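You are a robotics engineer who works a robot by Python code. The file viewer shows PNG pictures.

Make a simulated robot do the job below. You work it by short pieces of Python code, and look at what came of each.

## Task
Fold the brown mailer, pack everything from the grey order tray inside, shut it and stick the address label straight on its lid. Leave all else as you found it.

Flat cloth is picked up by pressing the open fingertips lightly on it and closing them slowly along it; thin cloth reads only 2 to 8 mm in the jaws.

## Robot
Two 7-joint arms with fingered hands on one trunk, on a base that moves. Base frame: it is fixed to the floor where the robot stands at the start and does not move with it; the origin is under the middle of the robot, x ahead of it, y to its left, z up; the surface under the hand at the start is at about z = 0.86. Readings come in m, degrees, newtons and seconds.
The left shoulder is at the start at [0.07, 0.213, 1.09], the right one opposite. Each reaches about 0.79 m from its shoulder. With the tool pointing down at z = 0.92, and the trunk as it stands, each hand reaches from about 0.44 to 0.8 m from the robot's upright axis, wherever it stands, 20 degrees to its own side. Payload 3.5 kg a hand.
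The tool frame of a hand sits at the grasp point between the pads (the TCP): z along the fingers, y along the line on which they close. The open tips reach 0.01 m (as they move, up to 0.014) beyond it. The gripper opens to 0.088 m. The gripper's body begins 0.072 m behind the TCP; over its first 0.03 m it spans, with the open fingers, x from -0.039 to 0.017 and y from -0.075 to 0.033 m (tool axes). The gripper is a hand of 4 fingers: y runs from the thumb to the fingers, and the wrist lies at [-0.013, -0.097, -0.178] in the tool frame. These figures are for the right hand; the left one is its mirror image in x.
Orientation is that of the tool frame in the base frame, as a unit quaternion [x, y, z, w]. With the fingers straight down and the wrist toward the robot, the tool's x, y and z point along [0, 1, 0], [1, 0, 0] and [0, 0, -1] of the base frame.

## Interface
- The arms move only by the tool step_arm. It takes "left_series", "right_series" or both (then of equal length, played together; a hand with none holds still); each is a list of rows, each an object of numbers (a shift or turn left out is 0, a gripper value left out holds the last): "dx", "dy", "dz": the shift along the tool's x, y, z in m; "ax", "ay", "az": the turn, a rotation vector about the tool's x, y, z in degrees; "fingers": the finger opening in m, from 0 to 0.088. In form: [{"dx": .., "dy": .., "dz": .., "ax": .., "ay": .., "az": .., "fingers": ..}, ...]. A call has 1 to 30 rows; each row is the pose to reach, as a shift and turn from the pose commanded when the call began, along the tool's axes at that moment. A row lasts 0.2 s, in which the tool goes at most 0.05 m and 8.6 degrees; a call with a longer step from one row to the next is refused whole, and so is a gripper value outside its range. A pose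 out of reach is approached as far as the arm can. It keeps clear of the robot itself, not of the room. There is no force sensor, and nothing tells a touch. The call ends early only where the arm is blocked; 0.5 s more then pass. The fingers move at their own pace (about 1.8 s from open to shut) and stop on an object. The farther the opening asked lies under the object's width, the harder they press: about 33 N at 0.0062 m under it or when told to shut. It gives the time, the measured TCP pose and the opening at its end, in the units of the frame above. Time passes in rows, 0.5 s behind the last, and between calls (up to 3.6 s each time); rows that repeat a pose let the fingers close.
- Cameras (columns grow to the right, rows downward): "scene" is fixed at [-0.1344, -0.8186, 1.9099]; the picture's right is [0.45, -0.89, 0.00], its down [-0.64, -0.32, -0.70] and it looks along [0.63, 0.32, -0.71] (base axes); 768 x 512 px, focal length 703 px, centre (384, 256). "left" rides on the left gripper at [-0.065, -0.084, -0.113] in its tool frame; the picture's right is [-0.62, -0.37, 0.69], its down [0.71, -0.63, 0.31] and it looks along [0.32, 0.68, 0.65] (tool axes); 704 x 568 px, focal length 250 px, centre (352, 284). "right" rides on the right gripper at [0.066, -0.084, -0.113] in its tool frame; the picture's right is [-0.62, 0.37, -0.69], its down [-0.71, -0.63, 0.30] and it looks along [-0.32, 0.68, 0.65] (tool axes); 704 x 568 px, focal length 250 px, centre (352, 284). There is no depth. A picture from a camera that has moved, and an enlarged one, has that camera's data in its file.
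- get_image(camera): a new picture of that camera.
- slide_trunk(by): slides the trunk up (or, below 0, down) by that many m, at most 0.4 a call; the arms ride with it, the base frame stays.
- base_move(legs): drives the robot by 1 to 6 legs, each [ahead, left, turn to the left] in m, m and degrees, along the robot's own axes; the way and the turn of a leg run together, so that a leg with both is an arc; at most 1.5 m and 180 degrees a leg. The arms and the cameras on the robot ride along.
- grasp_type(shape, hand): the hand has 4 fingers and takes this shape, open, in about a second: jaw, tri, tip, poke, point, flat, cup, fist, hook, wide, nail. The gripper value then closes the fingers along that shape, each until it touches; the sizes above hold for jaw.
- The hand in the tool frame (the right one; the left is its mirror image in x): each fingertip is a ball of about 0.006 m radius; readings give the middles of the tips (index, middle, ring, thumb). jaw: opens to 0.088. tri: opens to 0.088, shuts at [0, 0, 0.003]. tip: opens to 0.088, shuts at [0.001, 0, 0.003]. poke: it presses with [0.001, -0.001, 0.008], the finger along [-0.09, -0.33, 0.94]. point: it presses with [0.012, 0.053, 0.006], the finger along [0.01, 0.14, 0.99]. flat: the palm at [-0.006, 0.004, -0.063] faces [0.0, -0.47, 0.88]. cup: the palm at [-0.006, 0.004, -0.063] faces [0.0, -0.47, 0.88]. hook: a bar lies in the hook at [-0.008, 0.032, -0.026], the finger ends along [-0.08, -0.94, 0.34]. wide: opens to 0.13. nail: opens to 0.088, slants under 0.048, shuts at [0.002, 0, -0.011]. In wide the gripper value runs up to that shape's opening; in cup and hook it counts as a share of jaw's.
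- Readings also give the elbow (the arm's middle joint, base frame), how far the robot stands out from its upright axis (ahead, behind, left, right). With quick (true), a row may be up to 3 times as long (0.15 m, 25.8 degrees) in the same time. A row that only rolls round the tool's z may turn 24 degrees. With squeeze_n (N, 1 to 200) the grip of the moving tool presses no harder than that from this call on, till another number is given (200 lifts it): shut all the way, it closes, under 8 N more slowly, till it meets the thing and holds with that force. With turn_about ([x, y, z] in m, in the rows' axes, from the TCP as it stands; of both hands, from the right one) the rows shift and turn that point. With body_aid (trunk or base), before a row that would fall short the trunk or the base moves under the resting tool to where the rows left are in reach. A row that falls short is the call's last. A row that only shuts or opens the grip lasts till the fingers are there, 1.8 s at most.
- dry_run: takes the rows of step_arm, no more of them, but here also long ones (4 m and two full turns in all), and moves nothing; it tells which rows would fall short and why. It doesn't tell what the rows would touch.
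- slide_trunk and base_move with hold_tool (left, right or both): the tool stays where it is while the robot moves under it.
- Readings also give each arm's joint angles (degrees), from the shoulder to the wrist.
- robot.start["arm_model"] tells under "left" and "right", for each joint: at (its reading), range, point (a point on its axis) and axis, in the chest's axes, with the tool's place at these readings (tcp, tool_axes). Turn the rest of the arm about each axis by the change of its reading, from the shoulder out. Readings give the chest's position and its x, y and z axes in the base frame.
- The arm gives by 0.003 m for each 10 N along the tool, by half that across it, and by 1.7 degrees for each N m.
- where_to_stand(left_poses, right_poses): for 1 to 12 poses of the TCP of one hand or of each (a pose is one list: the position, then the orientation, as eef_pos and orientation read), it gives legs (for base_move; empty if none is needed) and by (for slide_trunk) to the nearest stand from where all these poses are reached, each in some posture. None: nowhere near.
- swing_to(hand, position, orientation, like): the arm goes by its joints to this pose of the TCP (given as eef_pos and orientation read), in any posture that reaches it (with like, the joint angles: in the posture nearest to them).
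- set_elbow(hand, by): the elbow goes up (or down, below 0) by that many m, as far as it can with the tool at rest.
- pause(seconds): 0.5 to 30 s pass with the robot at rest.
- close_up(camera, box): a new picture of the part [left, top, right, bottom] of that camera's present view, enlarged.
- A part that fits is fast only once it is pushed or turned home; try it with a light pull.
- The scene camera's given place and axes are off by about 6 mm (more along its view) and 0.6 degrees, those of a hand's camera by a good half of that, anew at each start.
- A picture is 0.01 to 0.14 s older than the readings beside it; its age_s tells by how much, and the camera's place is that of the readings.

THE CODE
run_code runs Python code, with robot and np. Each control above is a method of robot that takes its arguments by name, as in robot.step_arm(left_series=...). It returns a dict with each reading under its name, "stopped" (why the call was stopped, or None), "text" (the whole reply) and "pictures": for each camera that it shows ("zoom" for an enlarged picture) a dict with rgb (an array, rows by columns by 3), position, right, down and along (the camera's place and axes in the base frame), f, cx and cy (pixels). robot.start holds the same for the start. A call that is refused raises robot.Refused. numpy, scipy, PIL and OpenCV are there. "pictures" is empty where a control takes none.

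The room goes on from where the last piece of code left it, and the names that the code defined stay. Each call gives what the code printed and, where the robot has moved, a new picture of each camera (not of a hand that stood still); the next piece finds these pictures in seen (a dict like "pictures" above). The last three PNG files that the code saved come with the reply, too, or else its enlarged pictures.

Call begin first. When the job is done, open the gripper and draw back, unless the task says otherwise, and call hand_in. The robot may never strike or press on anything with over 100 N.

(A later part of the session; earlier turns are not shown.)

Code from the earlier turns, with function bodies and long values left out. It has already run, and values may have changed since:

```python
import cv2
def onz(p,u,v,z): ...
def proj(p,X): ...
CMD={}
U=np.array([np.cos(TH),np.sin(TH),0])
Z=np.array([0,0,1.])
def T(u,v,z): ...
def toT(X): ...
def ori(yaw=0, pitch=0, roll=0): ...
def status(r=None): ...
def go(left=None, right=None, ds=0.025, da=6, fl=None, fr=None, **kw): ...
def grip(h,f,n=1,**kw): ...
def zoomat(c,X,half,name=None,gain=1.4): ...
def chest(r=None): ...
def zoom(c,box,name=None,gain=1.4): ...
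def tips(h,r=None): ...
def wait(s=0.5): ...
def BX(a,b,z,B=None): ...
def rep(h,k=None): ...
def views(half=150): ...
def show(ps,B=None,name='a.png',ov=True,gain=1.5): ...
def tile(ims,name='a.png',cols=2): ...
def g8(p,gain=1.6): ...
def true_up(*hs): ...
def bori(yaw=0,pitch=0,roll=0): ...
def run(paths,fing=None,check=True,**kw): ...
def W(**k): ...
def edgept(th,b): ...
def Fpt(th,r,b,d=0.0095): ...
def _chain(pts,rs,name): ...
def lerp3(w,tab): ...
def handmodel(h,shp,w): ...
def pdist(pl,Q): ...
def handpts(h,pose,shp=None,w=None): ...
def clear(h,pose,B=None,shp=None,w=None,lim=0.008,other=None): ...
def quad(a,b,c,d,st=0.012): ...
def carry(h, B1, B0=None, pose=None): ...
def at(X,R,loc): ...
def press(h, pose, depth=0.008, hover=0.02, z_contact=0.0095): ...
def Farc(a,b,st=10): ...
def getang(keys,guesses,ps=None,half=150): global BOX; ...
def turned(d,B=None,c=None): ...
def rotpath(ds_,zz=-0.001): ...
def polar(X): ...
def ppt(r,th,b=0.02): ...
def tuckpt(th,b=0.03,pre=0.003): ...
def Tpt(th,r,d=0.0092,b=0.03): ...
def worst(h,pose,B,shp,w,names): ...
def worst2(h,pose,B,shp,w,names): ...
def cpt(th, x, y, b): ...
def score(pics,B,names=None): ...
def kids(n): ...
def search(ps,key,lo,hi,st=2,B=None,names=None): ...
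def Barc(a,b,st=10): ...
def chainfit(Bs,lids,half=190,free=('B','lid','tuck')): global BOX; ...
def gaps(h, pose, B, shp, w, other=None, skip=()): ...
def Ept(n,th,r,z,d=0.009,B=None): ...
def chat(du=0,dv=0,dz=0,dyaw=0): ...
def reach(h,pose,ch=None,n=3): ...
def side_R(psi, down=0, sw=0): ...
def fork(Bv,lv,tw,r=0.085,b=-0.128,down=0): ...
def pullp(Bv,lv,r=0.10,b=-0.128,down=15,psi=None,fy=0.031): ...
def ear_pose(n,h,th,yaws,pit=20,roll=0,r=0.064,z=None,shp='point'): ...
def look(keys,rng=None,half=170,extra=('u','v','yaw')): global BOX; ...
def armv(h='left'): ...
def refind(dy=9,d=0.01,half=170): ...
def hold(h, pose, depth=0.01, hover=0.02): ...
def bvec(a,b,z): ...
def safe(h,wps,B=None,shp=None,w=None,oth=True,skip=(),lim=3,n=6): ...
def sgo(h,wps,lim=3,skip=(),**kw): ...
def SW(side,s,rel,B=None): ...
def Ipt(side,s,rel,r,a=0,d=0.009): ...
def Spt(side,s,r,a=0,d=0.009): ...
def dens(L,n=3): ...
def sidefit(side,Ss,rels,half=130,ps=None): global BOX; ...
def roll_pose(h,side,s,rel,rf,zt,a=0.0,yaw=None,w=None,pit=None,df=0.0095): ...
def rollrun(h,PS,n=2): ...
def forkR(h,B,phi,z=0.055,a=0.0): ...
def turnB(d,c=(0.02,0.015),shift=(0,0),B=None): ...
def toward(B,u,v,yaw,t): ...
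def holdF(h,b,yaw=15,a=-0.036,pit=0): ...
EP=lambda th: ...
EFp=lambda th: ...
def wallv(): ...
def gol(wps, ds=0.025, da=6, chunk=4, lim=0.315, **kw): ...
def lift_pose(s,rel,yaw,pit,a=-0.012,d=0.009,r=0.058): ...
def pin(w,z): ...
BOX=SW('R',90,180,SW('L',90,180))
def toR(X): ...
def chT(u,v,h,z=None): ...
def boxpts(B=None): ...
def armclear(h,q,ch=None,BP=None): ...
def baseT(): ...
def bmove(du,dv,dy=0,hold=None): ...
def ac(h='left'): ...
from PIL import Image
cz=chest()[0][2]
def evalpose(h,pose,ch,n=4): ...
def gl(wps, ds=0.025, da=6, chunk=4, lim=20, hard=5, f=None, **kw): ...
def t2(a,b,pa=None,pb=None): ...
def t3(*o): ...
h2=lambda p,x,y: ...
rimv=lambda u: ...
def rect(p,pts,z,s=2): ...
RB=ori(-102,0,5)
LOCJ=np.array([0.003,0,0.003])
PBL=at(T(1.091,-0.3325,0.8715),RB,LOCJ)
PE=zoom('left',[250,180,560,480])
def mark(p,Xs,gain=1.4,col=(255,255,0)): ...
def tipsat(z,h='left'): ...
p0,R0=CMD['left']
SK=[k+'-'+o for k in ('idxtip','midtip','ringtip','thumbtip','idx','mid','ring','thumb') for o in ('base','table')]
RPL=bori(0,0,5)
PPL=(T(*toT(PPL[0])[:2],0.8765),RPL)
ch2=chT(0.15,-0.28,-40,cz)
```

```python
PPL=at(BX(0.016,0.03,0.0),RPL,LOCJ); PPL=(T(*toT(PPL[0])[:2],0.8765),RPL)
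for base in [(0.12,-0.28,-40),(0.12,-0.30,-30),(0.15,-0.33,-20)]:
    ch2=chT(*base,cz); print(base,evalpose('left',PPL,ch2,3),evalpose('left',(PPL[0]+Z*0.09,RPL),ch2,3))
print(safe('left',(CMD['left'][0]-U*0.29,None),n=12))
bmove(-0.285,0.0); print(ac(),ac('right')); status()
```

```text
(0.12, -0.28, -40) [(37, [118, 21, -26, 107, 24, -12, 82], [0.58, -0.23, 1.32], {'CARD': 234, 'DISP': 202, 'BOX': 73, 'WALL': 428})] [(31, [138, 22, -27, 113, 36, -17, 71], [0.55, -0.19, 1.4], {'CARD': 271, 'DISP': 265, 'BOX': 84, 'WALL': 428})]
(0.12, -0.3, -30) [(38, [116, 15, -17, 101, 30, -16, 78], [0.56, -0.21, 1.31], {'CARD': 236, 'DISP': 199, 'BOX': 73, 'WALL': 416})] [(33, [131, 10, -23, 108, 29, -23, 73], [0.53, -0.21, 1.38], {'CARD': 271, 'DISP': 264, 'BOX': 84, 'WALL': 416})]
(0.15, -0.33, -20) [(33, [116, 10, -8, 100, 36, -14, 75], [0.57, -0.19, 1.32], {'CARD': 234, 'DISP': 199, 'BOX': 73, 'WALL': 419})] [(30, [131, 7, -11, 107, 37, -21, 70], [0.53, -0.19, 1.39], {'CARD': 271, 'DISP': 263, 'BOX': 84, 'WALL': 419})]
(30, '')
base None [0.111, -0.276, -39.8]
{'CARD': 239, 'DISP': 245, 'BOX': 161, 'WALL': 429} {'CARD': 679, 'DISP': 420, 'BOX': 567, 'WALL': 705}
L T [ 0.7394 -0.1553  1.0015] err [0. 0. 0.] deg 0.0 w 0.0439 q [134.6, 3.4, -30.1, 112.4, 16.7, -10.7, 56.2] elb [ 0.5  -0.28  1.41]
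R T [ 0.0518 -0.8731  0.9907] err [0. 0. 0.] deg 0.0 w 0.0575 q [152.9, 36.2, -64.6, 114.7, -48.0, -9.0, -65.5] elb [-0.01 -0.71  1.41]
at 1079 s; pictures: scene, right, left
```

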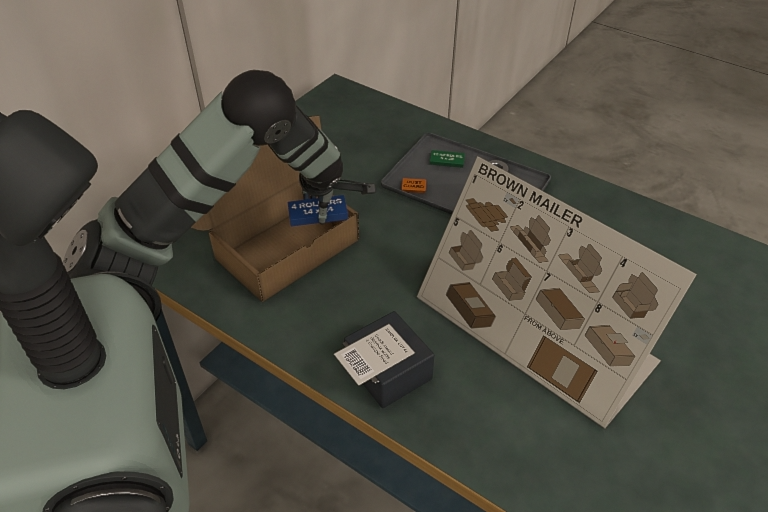

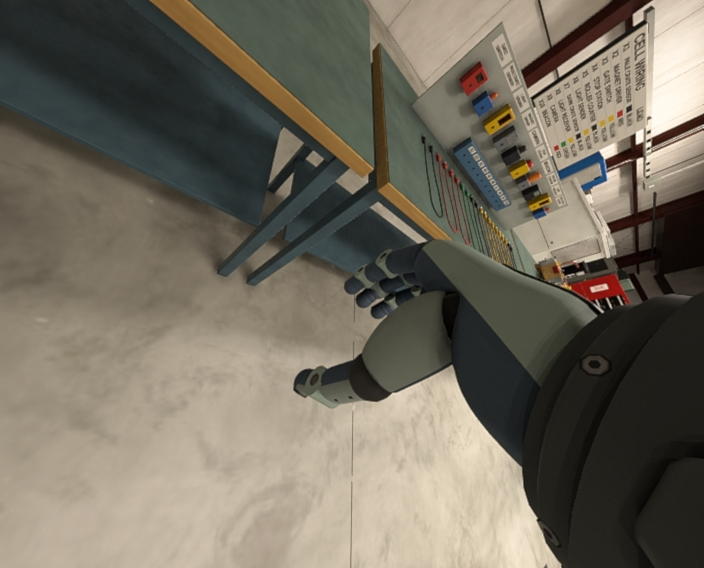

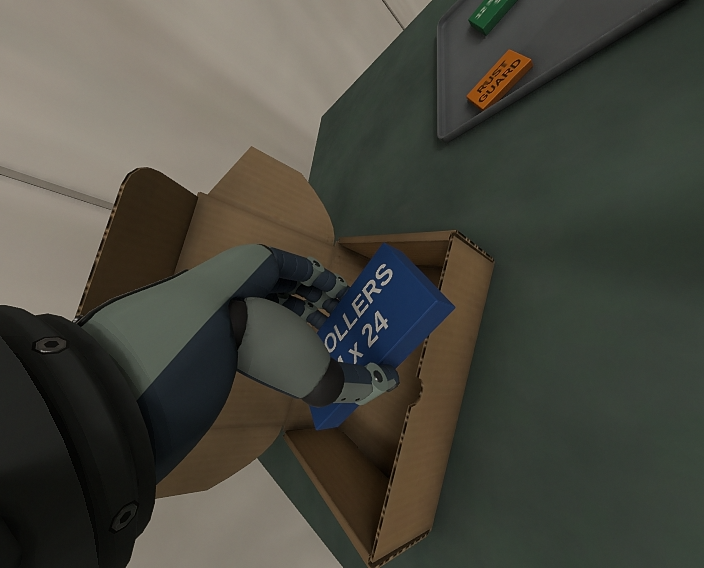

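```python
wps=[(PPL[0]+Z*0.10,RPL),(PPL[0]+Z*0.02,RPL)]
print(safe('left',wps,skip=SK,n=10))
print(gl(wps[0],ds=0.02,da=5)); true_up('left')
print(gl(wps[1],ds=0.012)); true_up('left'); rep('left')
show(views(120))
```

```text
(15, 'ring-B')
{'CARD': 258, 'DISP': 256, 'BOX': 82, 'WALL': 429}
{'CARD': 246, 'DISP': 218, 'BOX': 84, 'WALL': 430}
l cmd [ 0.6914 -0.0539  0.8965] err [ 0.3 -1.3  0. ] idx [ 0.7017 -0.0294  0.8919] mid [ 0.6879 -0.0264  0.8943] thumb [ 0.6857 -0.0854  0.8944] w 0.0443
at 1087 s; pictures: scene, left, a.png
```

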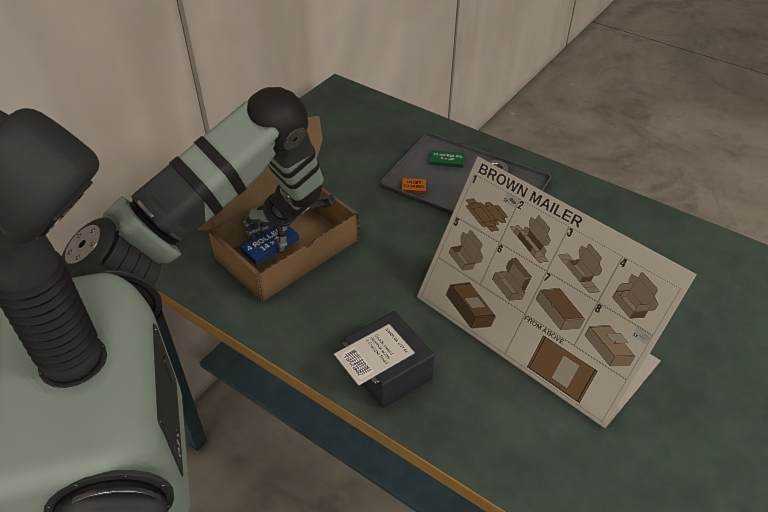

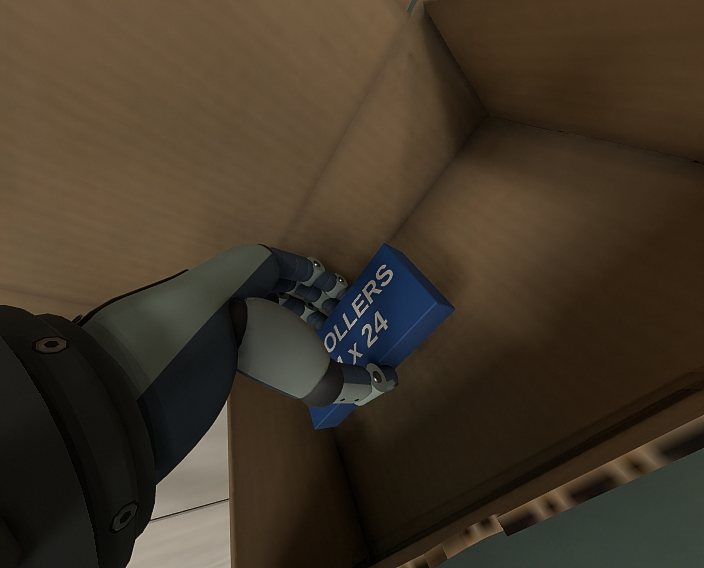

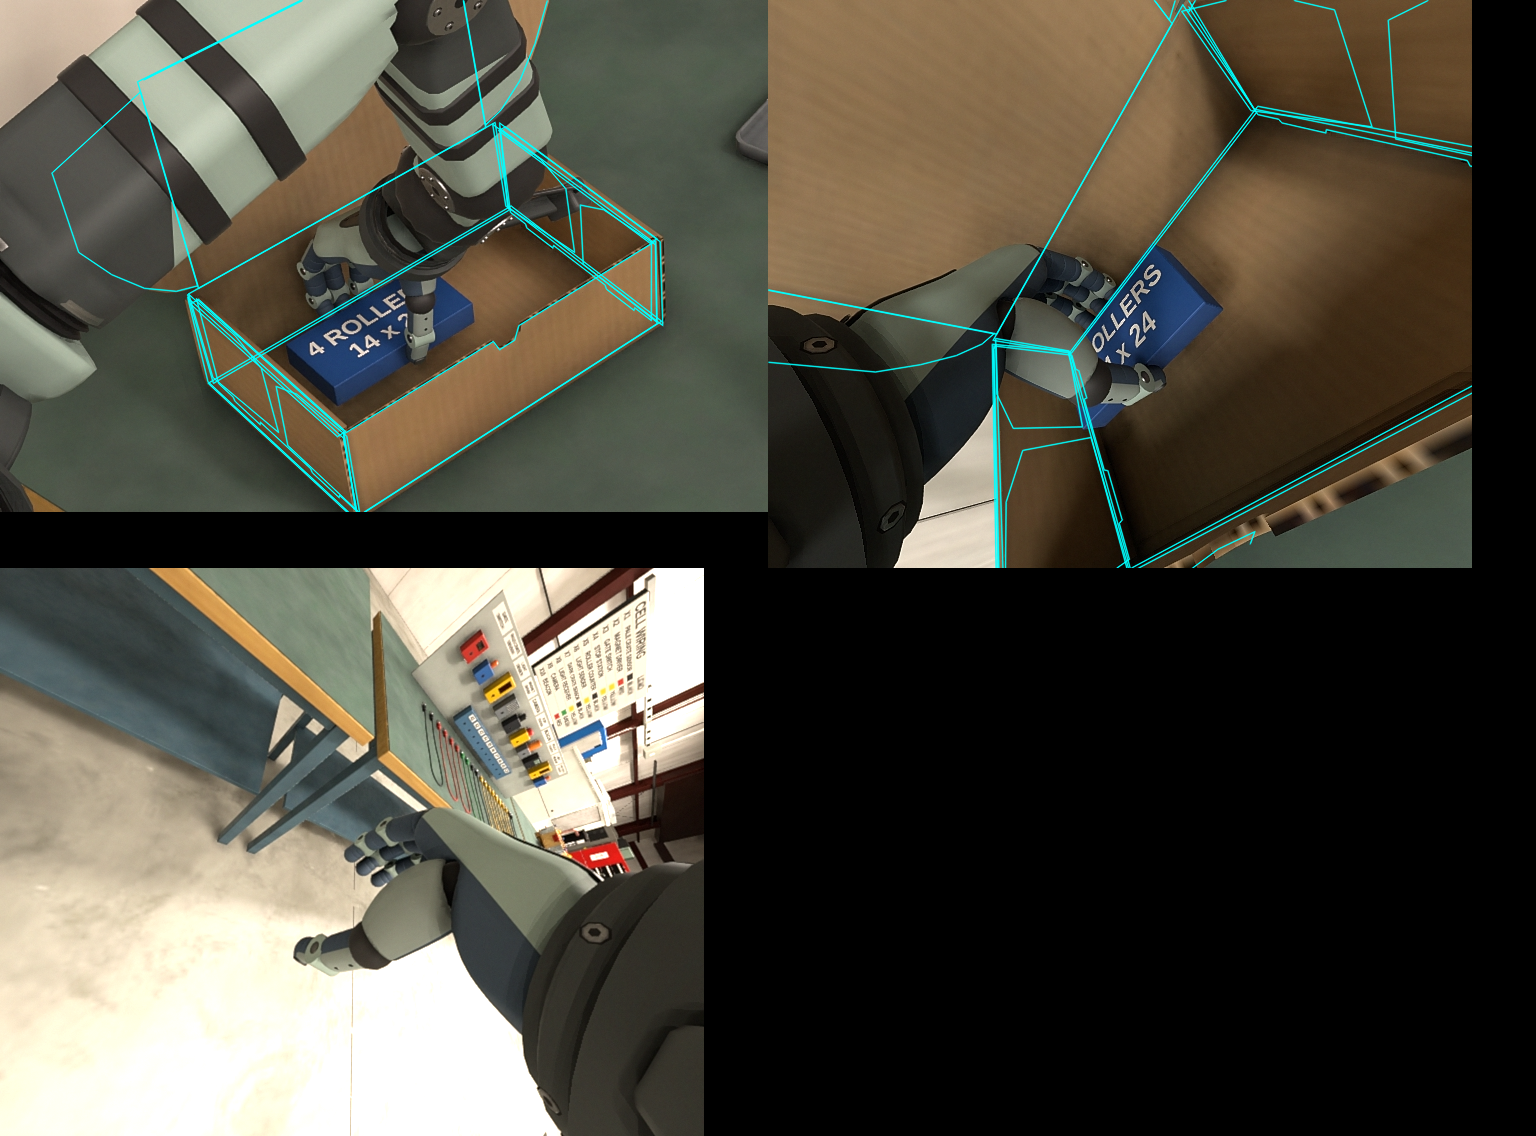

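```python
go(left=(PPL[0]-Z*0.0005,RPL),ds=0.005); wait(); rep('left')
grip('left',0.062); wait(1); rep('left')
wps=[(PPL[0]+Z*0.03-bvec(0.003,0,0),RPL),(PPL[0]+Z*0.11-bvec(0.02,0,0),RPL),(T(0.74,-0.16,1.0),ori(27,0,0))]
print(safe('left',wps,skip=SK,n=10))
print(gl(wps[0],ds=0.008)); print(gl(wps[1:],ds=0.02)); print(safe('left',(CMD['left'][0]+U*0.29,None),n=12))
z=zoomat('scene',BX(0,0,0.03),110,'a.png')
```

```text
l cmd [ 0.6914 -0.0539  0.876 ] err [ 0.5 -2.5  0.5] idx [ 0.7019 -0.0306  0.8719] mid [ 0.6883 -0.0261  0.8748] thumb [ 0.6868 -0.0878  0.8749] w 0.0442
l cmd [ 0.6914 -0.0539  0.876 ] err [ 0.5 -2.6  0.2] idx [ 0.7035 -0.0217  0.8719] mid [ 0.6908 -0.0181  0.8745] thumb [ 0.6845 -0.0937  0.874 ] w 0.0624
(11, 'mid-B')
{'CARD': 248, 'DISP': 221, 'BOX': 94, 'WALL': 429}
{'CARD': 265, 'DISP': 256, 'BOX': 100, 'WALL': 428}
(30, '')
at 1097 s; pictures: scene, left, a.png
```

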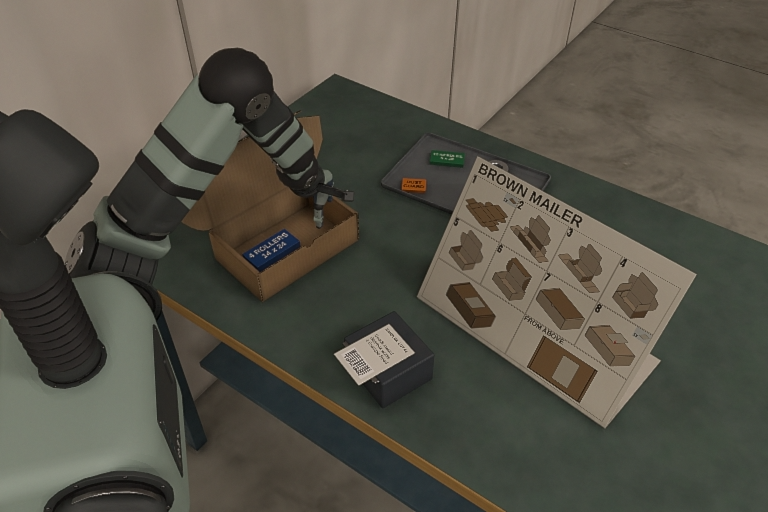

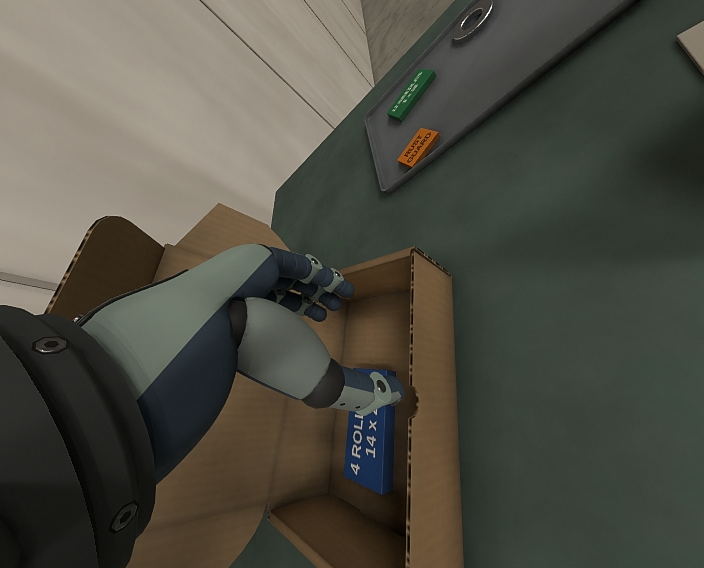

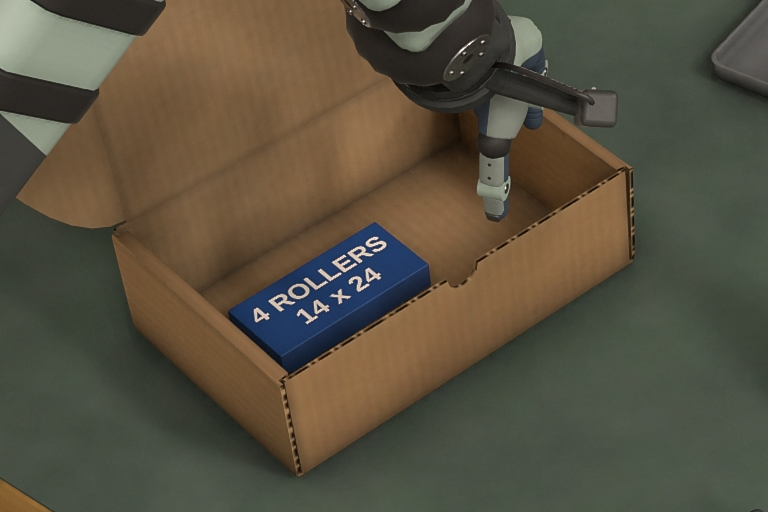

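```python
bmove(0.28,-0.004); print(ac(),ac('right'))
RG=ori(27,0,4); PG=at(T(1.162,-0.189,0.8715),RG,LOCJ)
print(gl((PG[0]+Z*0.04,RG),ds=0.02)); grip('left',0.064); true_up('left'); rep('left'); status()
PE=zoom('left',[250,180,560,480])
Image.fromarray(mark(PE,tipsat(0.8635)+tipsat(0.872))).resize((1408,1136),Image.BICUBIC).save('a.png')
```

```text
base None [0.391, -0.275, -40.1]
{'CARD': 159, 'DISP': 234, 'BOX': 94, 'WALL': 428} {'CARD': 439, 'DISP': 234, 'BOX': 387, 'WALL': 702}
{'CARD': 113, 'DISP': 233, 'BOX': 93, 'WALL': 428}
l cmd [ 1.1635 -0.1919  0.9143] err [-0.7 -1.5  0. ] idx [ 1.1982 -0.1802  0.9098] mid [ 1.1927 -0.1684  0.9117] thumb [ 1.1278 -0.2106  0.913 ] w 0.0638
L T [ 1.1628 -0.1934  0.9143] err [-0.7 -1.6  0. ] deg 0.2 w 0.0638 q [109.4, 17.6, -25.4, 70.0, 9.9, -14.6, 40.3] elb [ 0.86 -0.25  1.29]
R T [ 0.3276 -0.871   0.9918] err [ 0.2 -0.6  0.1] deg 0.0 w 0.0575 q [153.0, 36.1, -64.7, 114.8, -48.1, -9.1, -65.6] elb [ 0.27 -0.71  1.41]
at 1105 s; pictures: scene, right, left, a.png
```

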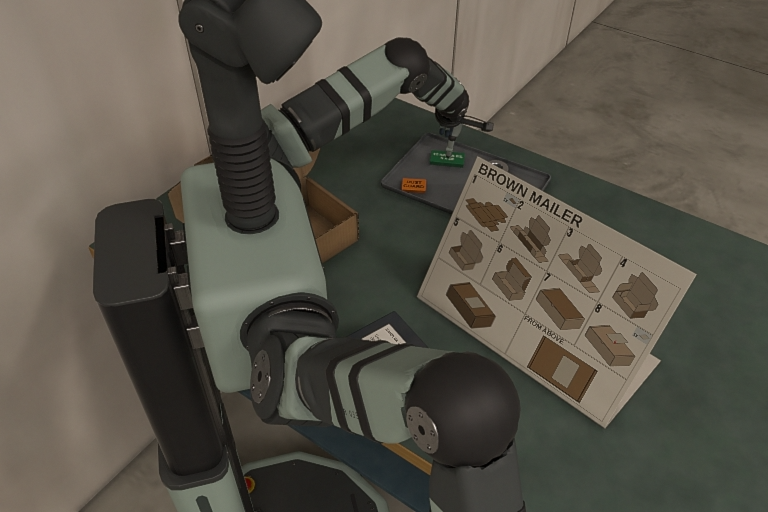

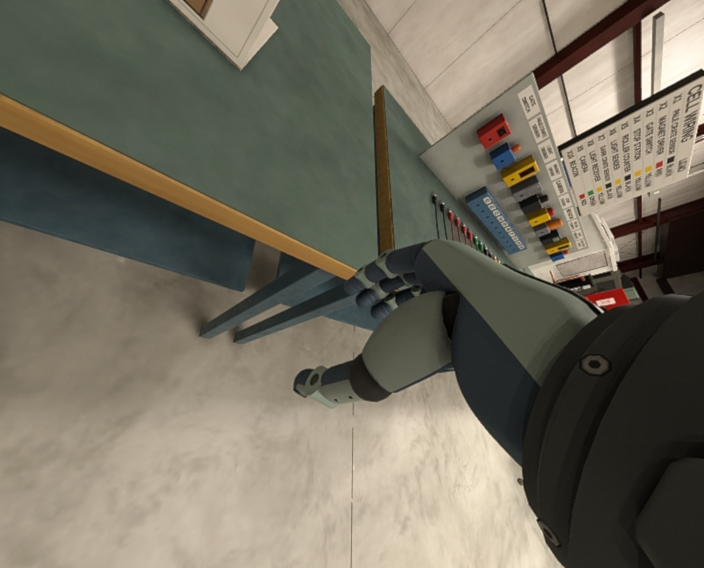

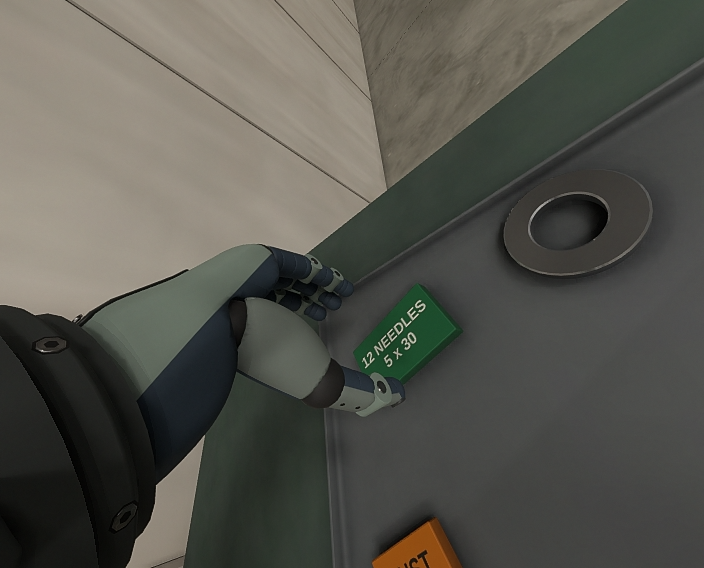

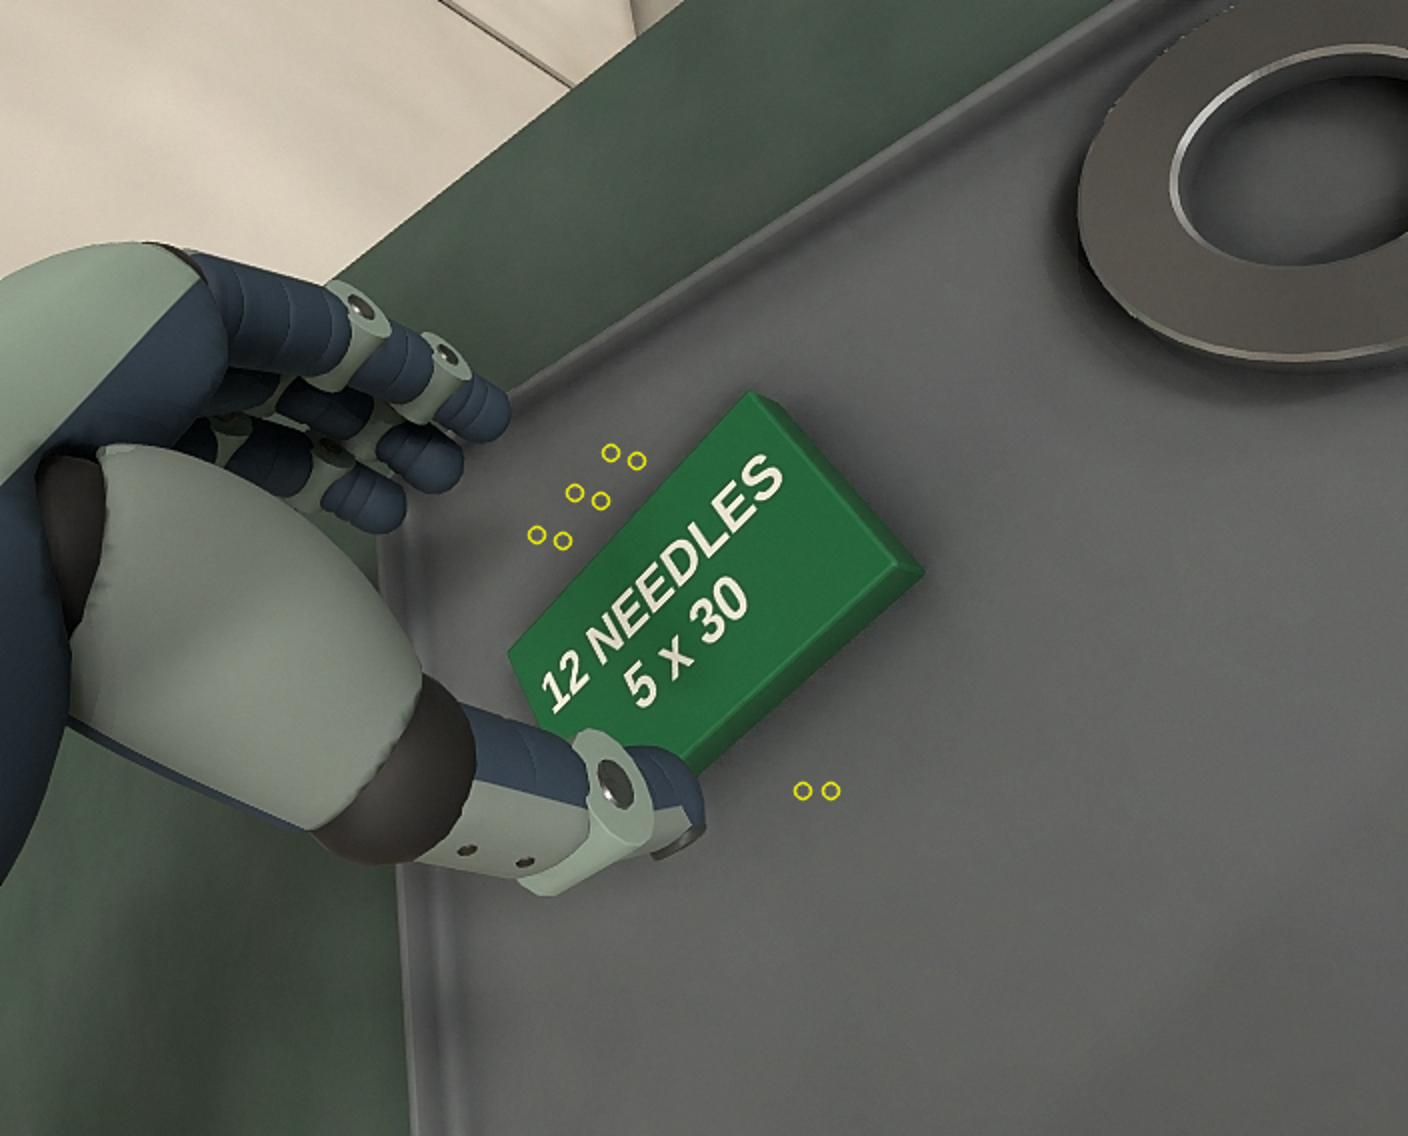

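```python
X=[toT(onz(PE,x/2,y/2,0.8715)) for x,y in [(508,654),(752,392),(898,563)]]
cg=(X[0]+X[2])/2; e=X[1]-X[0]; e2=X[1]-X[2]; print(cg,np.linalg.norm(e),np.linalg.norm(e2),np.degrees(np.arctan2(e[1],e[0]))+90)
RG=ori(np.degrees(np.arctan2(e[1],e[0]))+90,1.5,0); PG=at(T(cg[0],cg[1],0.8705),RG,np.array([0.003,0,0.0025]))
go(left=(PG[0]+Z*0.018,RG),ds=0.012); true_up('left'); rep('left')
go(left=PG,ds=0.005); wait(); rep('left')
grip('left',0.0,squeeze_n=12); wait(1); rep('left')
go(left=(CMD['left'][0]+Z*0.02,RG),ds=0.006); wait(); rep('left')
tile([mark(zoom('left',[250,180,560,480]),[]),mark(zoom('scene',[370,90,550,210]),[])])
```

```text
[ 1.1608 -0.1894  0.8715] 0.0808122371434445 0.043241118758826684 26.34231473633554
l cmd [ 1.1621 -0.1921  0.891 ] err [ 1.8 -0.9  0.6] idx [ 1.1996 -0.1805  0.8884] mid [ 1.1942 -0.1685  0.8893] thumb [ 1.1287 -0.2099  0.8892] w 0.0638
l cmd [ 1.1621 -0.1921  0.873 ] err [ 2.6 -1.8  1.5] idx [ 1.2004 -0.1814  0.8711] mid [ 1.195  -0.1694  0.872 ] thumb [ 1.1296 -0.2108  0.8723] w 0.0638
l cmd [ 1.1621 -0.1921  0.873 ] err [ 2.4 -0.5  0.1] idx [ 1.1875 -0.1878  0.87  ] mid [ 1.1808 -0.1744  0.8698] thumb [ 1.1384 -0.2057  0.871 ] w 0.0381
l cmd [ 1.1621 -0.1921  0.893 ] err [1.9 0.2 0.4] idx [ 1.1857 -0.1866  0.8909] mid [ 1.1789 -0.1727  0.8909] thumb [ 1.1379 -0.205   0.8912] w 0.0375
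at 1113 s; pictures: scene, left, a.png
```

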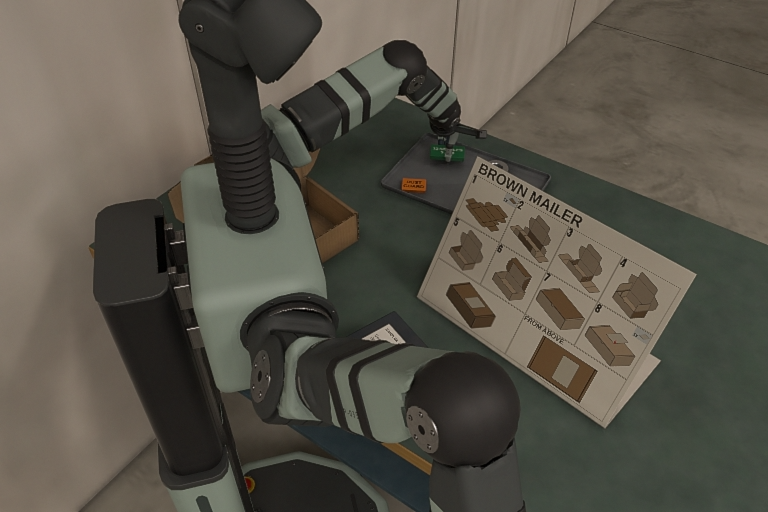

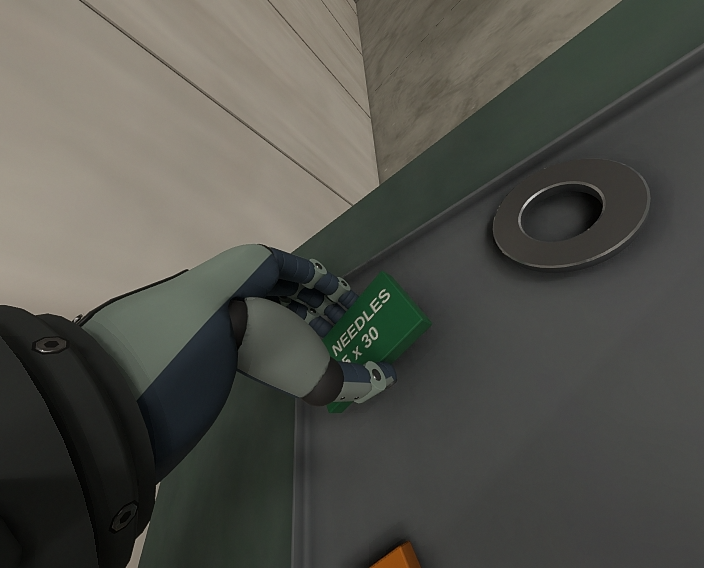

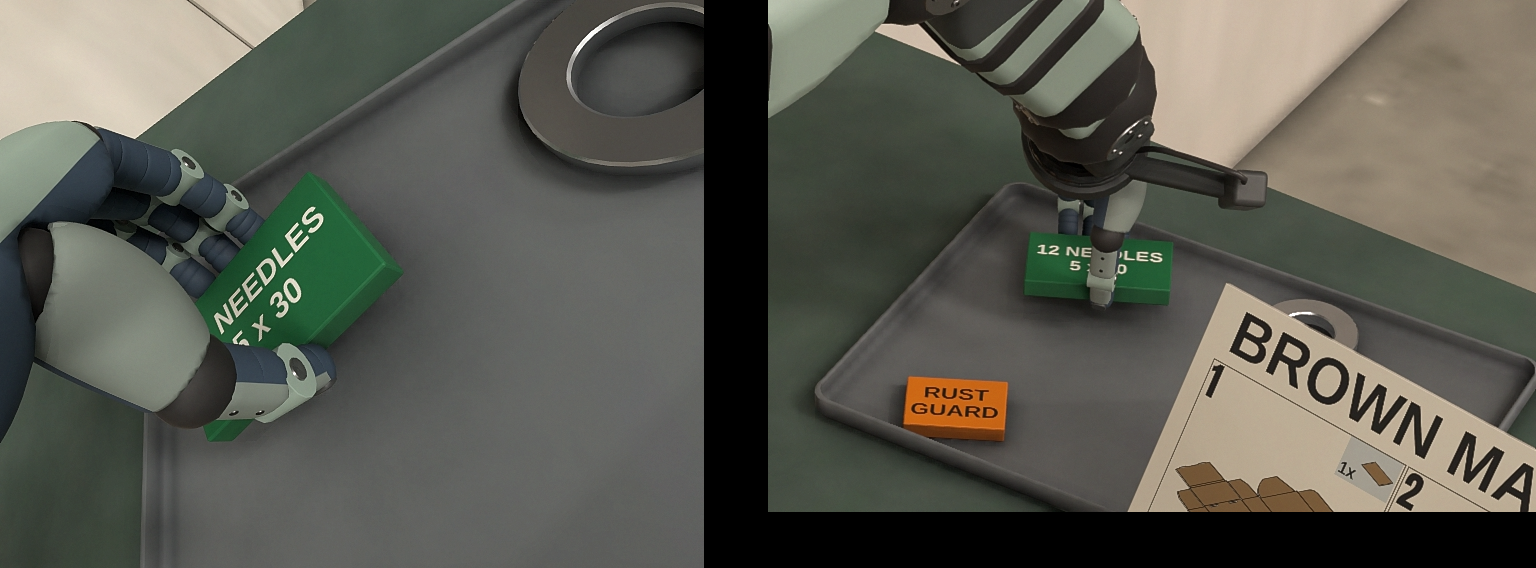

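```python
print(gl([(CMD['left'][0]+Z*0.05,None),(T(1.04,-0.16,0.99),RG)],ds=0.02))
print(safe('left',(CMD['left'][0]-U*0.25,None),n=12))
bmove(-0.24,-0.003); print(ac())
for yw in (-80,-70,-60):
    RPL=bori(yw,1.5,0); PPL=at(BX(-0.003,-0.067,0.0),RPL,LOCJ); PPL=(T(*toT(PPL[0])[:2],0.873),RPL)
    print(yw,gaps('left',PPL,BOX,'jaw',0.052,skip=SK),evalpose('left',PPL,chest(),1),gaps('left',(PPL[0]+Z*0.05,RPL),BOX,'jaw',0.052,skip=SK),evalpose('left',(PPL[0]+Z*0.09,RPL),chest(),1))
```

```text
{'CARD': 134, 'DISP': 234, 'BOX': 93, 'WALL': 427}
(30, '')
base None [0.158, -0.286, -40.7]
{'CARD': 224, 'DISP': 254, 'BOX': 135, 'WALL': 438}
-80 (0, 'mid-IR') [(36, [117, 32, -45, 108, -31, 32, -6], [0.62, -0.18, 1.31], {'CARD': 295, 'DISP': 271, 'BOX': 6, 'WALL': 378})] (4, 'mid-IR') [(29, [49, 109, 113, 115, 43, 24, -46], [0.49, 0.08, 1.28], {'CARD': 322, 'DISP': 299, 'BOX': 13, 'WALL': 213})]
-70 (3, 'mid-IR') [(34, [117, 29, -41, 110, -19, 32, 10], [0.62, -0.2, 1.32], {'CARD': 279, 'DISP': 256, 'BOX': 34, 'WALL': 407})] (7, 'mid-IR') [(27, [56, 104, 112, 115, 57, 31, -33], [0.51, 0.08, 1.26], {'CARD': 308, 'DISP': 299, 'BOX': 30, 'WALL': 217})]
-60 (7, 'mid-IR') [(34, [117, 26, -37, 110, -7, 30, 26], [0.62, -0.22, 1.32], {'CARD': 263, 'DISP': 241, 'BOX': 63, 'WALL': 424})] (11, 'mid-IR') [(26, [128, 15, -51, 118, -17, 21, 23], [0.58, -0.24, 1.38], {'CARD': 293, 'DISP': 287, 'BOX': 48, 'WALL': 424})]
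at 1118 s; pictures: scene, right, left
```

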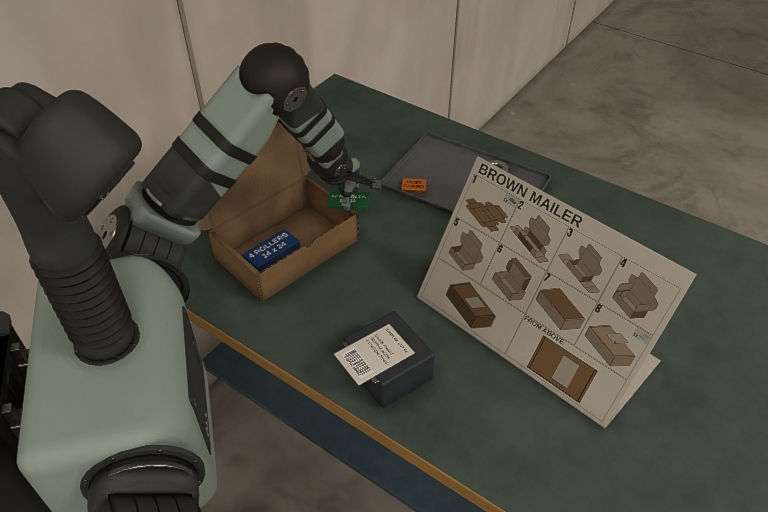

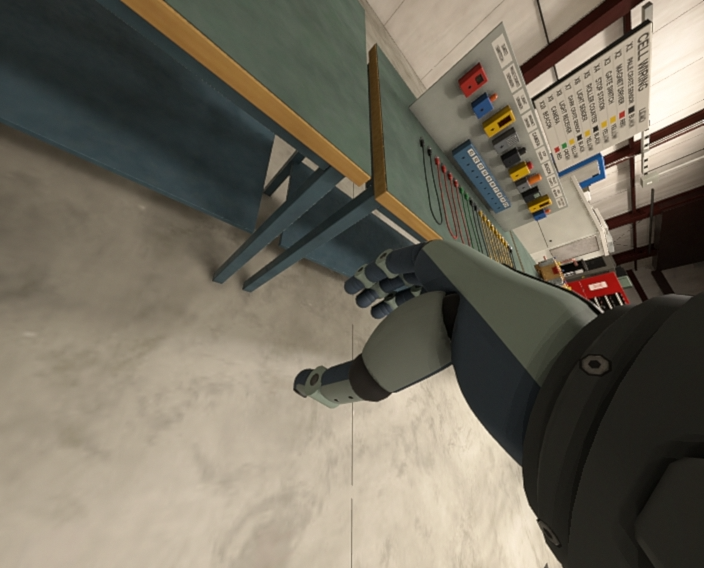

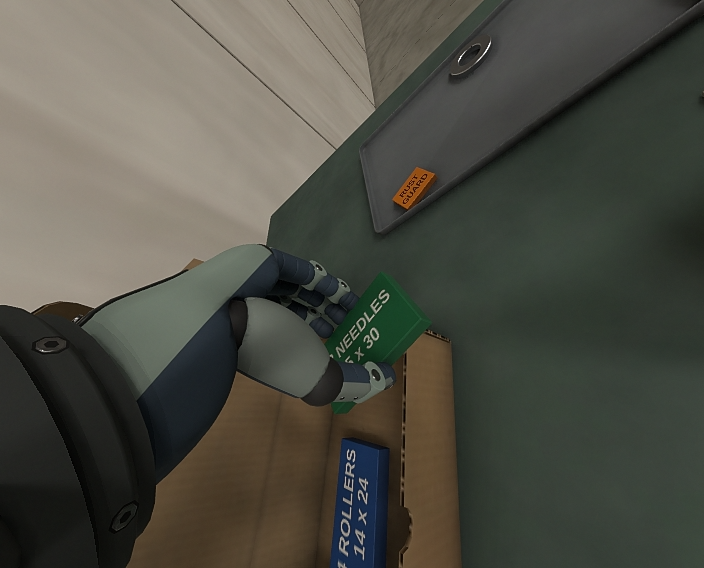

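```python
bmove(-0.04,0.005)
RPL=bori(0,1.5,0); PPL=at(BX(0.0145,0.03,0.0),RPL,LOCJ); PPL=(T(*toT(PPL[0])[:2],0.873+0.018),RPL)
wps=[(PPL[0]+Z*0.085,RPL),(PPL[0]+Z*0.015,RPL)]
print(safe('left',wps,skip=SK,n=10))
print(gl(wps[0],ds=0.02,da=5)); true_up('left')
print(gl(wps[1],ds=0.012)); true_up('left'); rep('left')
tile([mark(zoom('left',[250,180,560,480]),[]),mark(zoomat('scene',BX(0,0,0.03),90),[])])
```

```text
base None [0.118, -0.275, -40.4]
(20, 'mid-B')
{'CARD': 261, 'DISP': 248, 'BOX': 91, 'WALL': 432}
{'CARD': 253, 'DISP': 216, 'BOX': 90, 'WALL': 433}
l cmd [ 0.6909 -0.0554  0.906 ] err [-0.8  1.  -0.1] idx [ 0.6994 -0.0322  0.9028] mid [ 0.6854 -0.031   0.9034] thumb [ 0.6852 -0.0828  0.9027] w 0.0364
at 1130 s; pictures: scene, right, left, a.png
```

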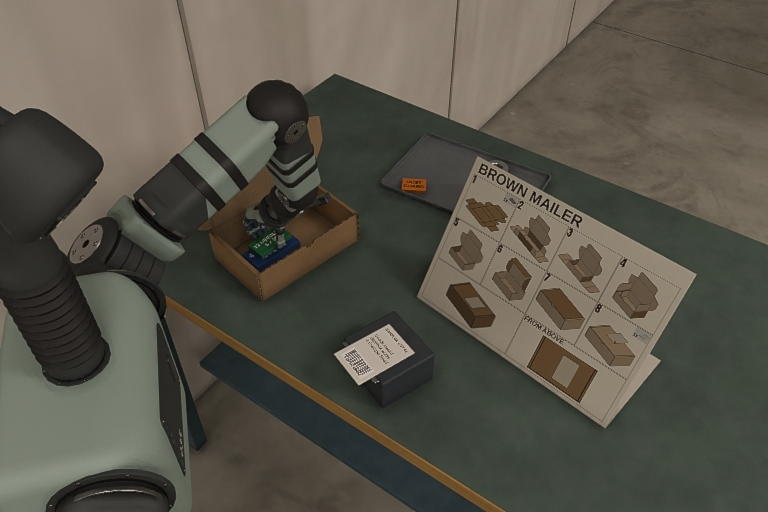

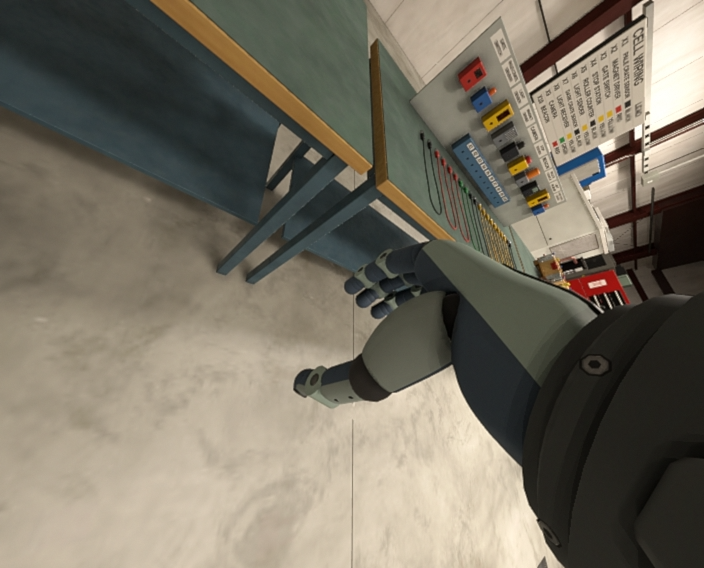

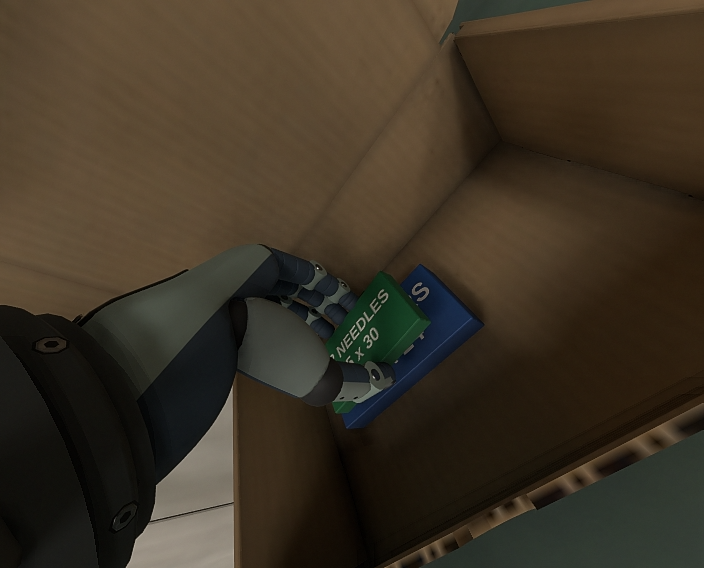

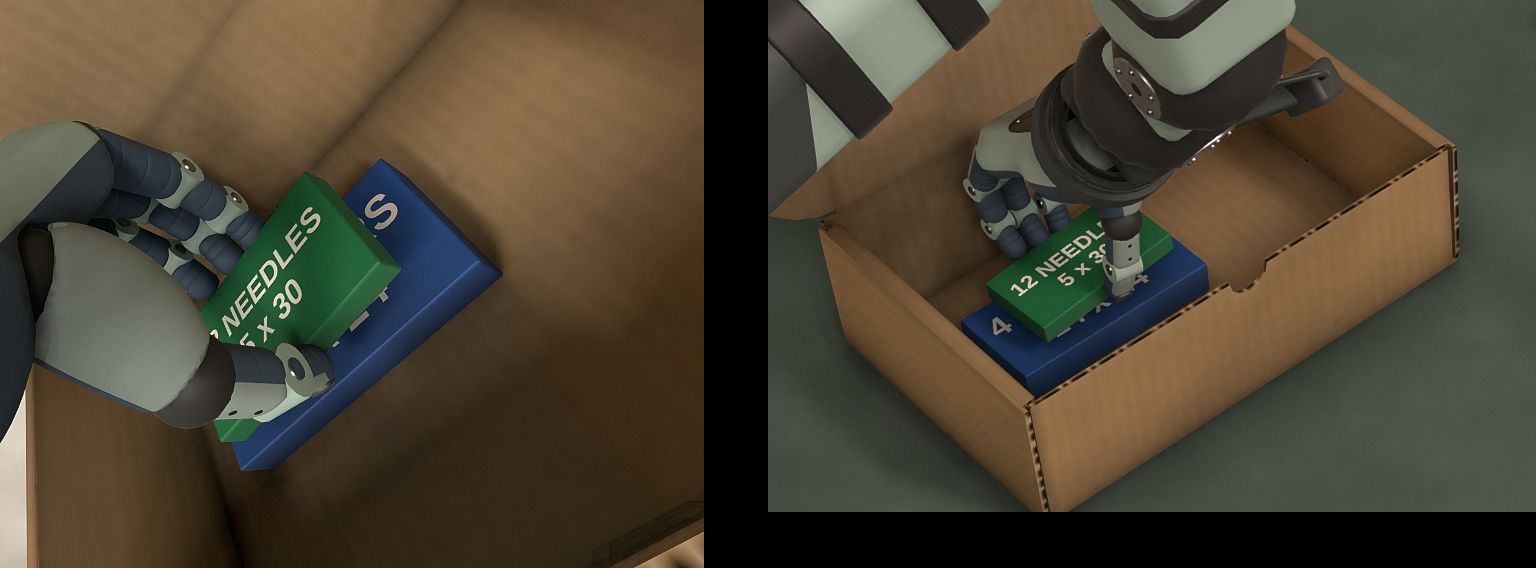

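```python
go(left=(PPL[0]-Z*0.0,RPL),ds=0.005); wait(); rep('left')
grip('left',0.056); wait(1); rep('left')
wps=[(PPL[0]+Z*0.03-bvec(0.002,0,0),RPL),(PPL[0]+Z*0.10-bvec(0.02,0,0),RPL),(T(0.75,-0.18,1.0),ori(10,0,0))]
print(safe('left',wps,skip=SK,n=10))
print(gl(wps[0],ds=0.008)); print(gl(wps[1:],ds=0.02)); print(safe('left',(CMD['left'][0]+U*0.25,None),n=12))
z=zoomat('scene',BX(0,0,0.03),110,'b.png')
bmove(0.25,-0.004); print(ac(),ac('right'))
RG=ori(-61,1.5,0); PG=at(T(1.035,-0.175,0.8705),RG,np.array([0.003,0,0.0025]))
print(gl([(T(1.035,-0.18,0.97),ori(-30,1,0)),(PG[0]+Z*0.04,RG)],ds=0.02)); grip('left',0.072); true_up('left'); rep('left'); status()
PE=zoom('left',[250,180,560,480])
Image.fromarray(mark(PE,tipsat(0.8635)+tipsat(0.872))).resize((1408,1136),Image.BICUBIC).save('a.png')
```

```text
l cmd [ 0.6909 -0.0554  0.891 ] err [0.6 1.6 2.1] idx [ 0.7009 -0.0316  0.8902] mid [ 0.6868 -0.0304  0.8907] thumb [ 0.6866 -0.0822  0.8898] w 0.0361
l cmd [ 0.6909 -0.0554  0.891 ] err [-0.3  1.4  0.5] idx [ 0.7008 -0.0211  0.8889] mid [ 0.6879 -0.0203  0.8902] thumb [ 0.6837 -0.0882  0.8874] w 0.0556
(15, 'mid-B')
{'CARD': 259, 'DISP': 225, 'BOX': 93, 'WALL': 432}
{'CARD': 277, 'DISP': 255, 'BOX': 110, 'WALL': 432}
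(30, '')
base None [0.37, -0.284, -40.0]
{'CARD': 166, 'DISP': 230, 'BOX': 108, 'WALL': 438} {'CARD': 457, 'DISP': 243, 'BOX': 404, 'WALL': 712}
{'CARD': 201, 'DISP': 230, 'BOX': 43, 'WALL': 345}
l cmd [ 1.0323 -0.1764  0.913 ] err [-1.4  0.8  0. ] idx [ 1.0459 -0.2147  0.9126] mid [ 1.0585 -0.2088  0.9116] thumb [ 1.0104 -0.1388  0.9096] w 0.0709
L T [ 1.031  -0.1756  0.913 ] err [-1.4  0.7  0. ] deg 0.5 w 0.0709 q [125.7, 46.1, -37.7, 84.3, -48.5, -12.3, -58.1] elb [ 0.84 -0.1   1.32]
R T [ 0.303  -0.8797  0.9922] err [-0.6 -1.2  1.1] deg 0.0 w 0.0575 q [153.0, 36.0, -64.6, 114.7, -48.0, -9.1, -65.4] elb [ 0.25 -0.71  1.41]
at 1150 s; pictures: scene, right, left, b.png, a.png
```

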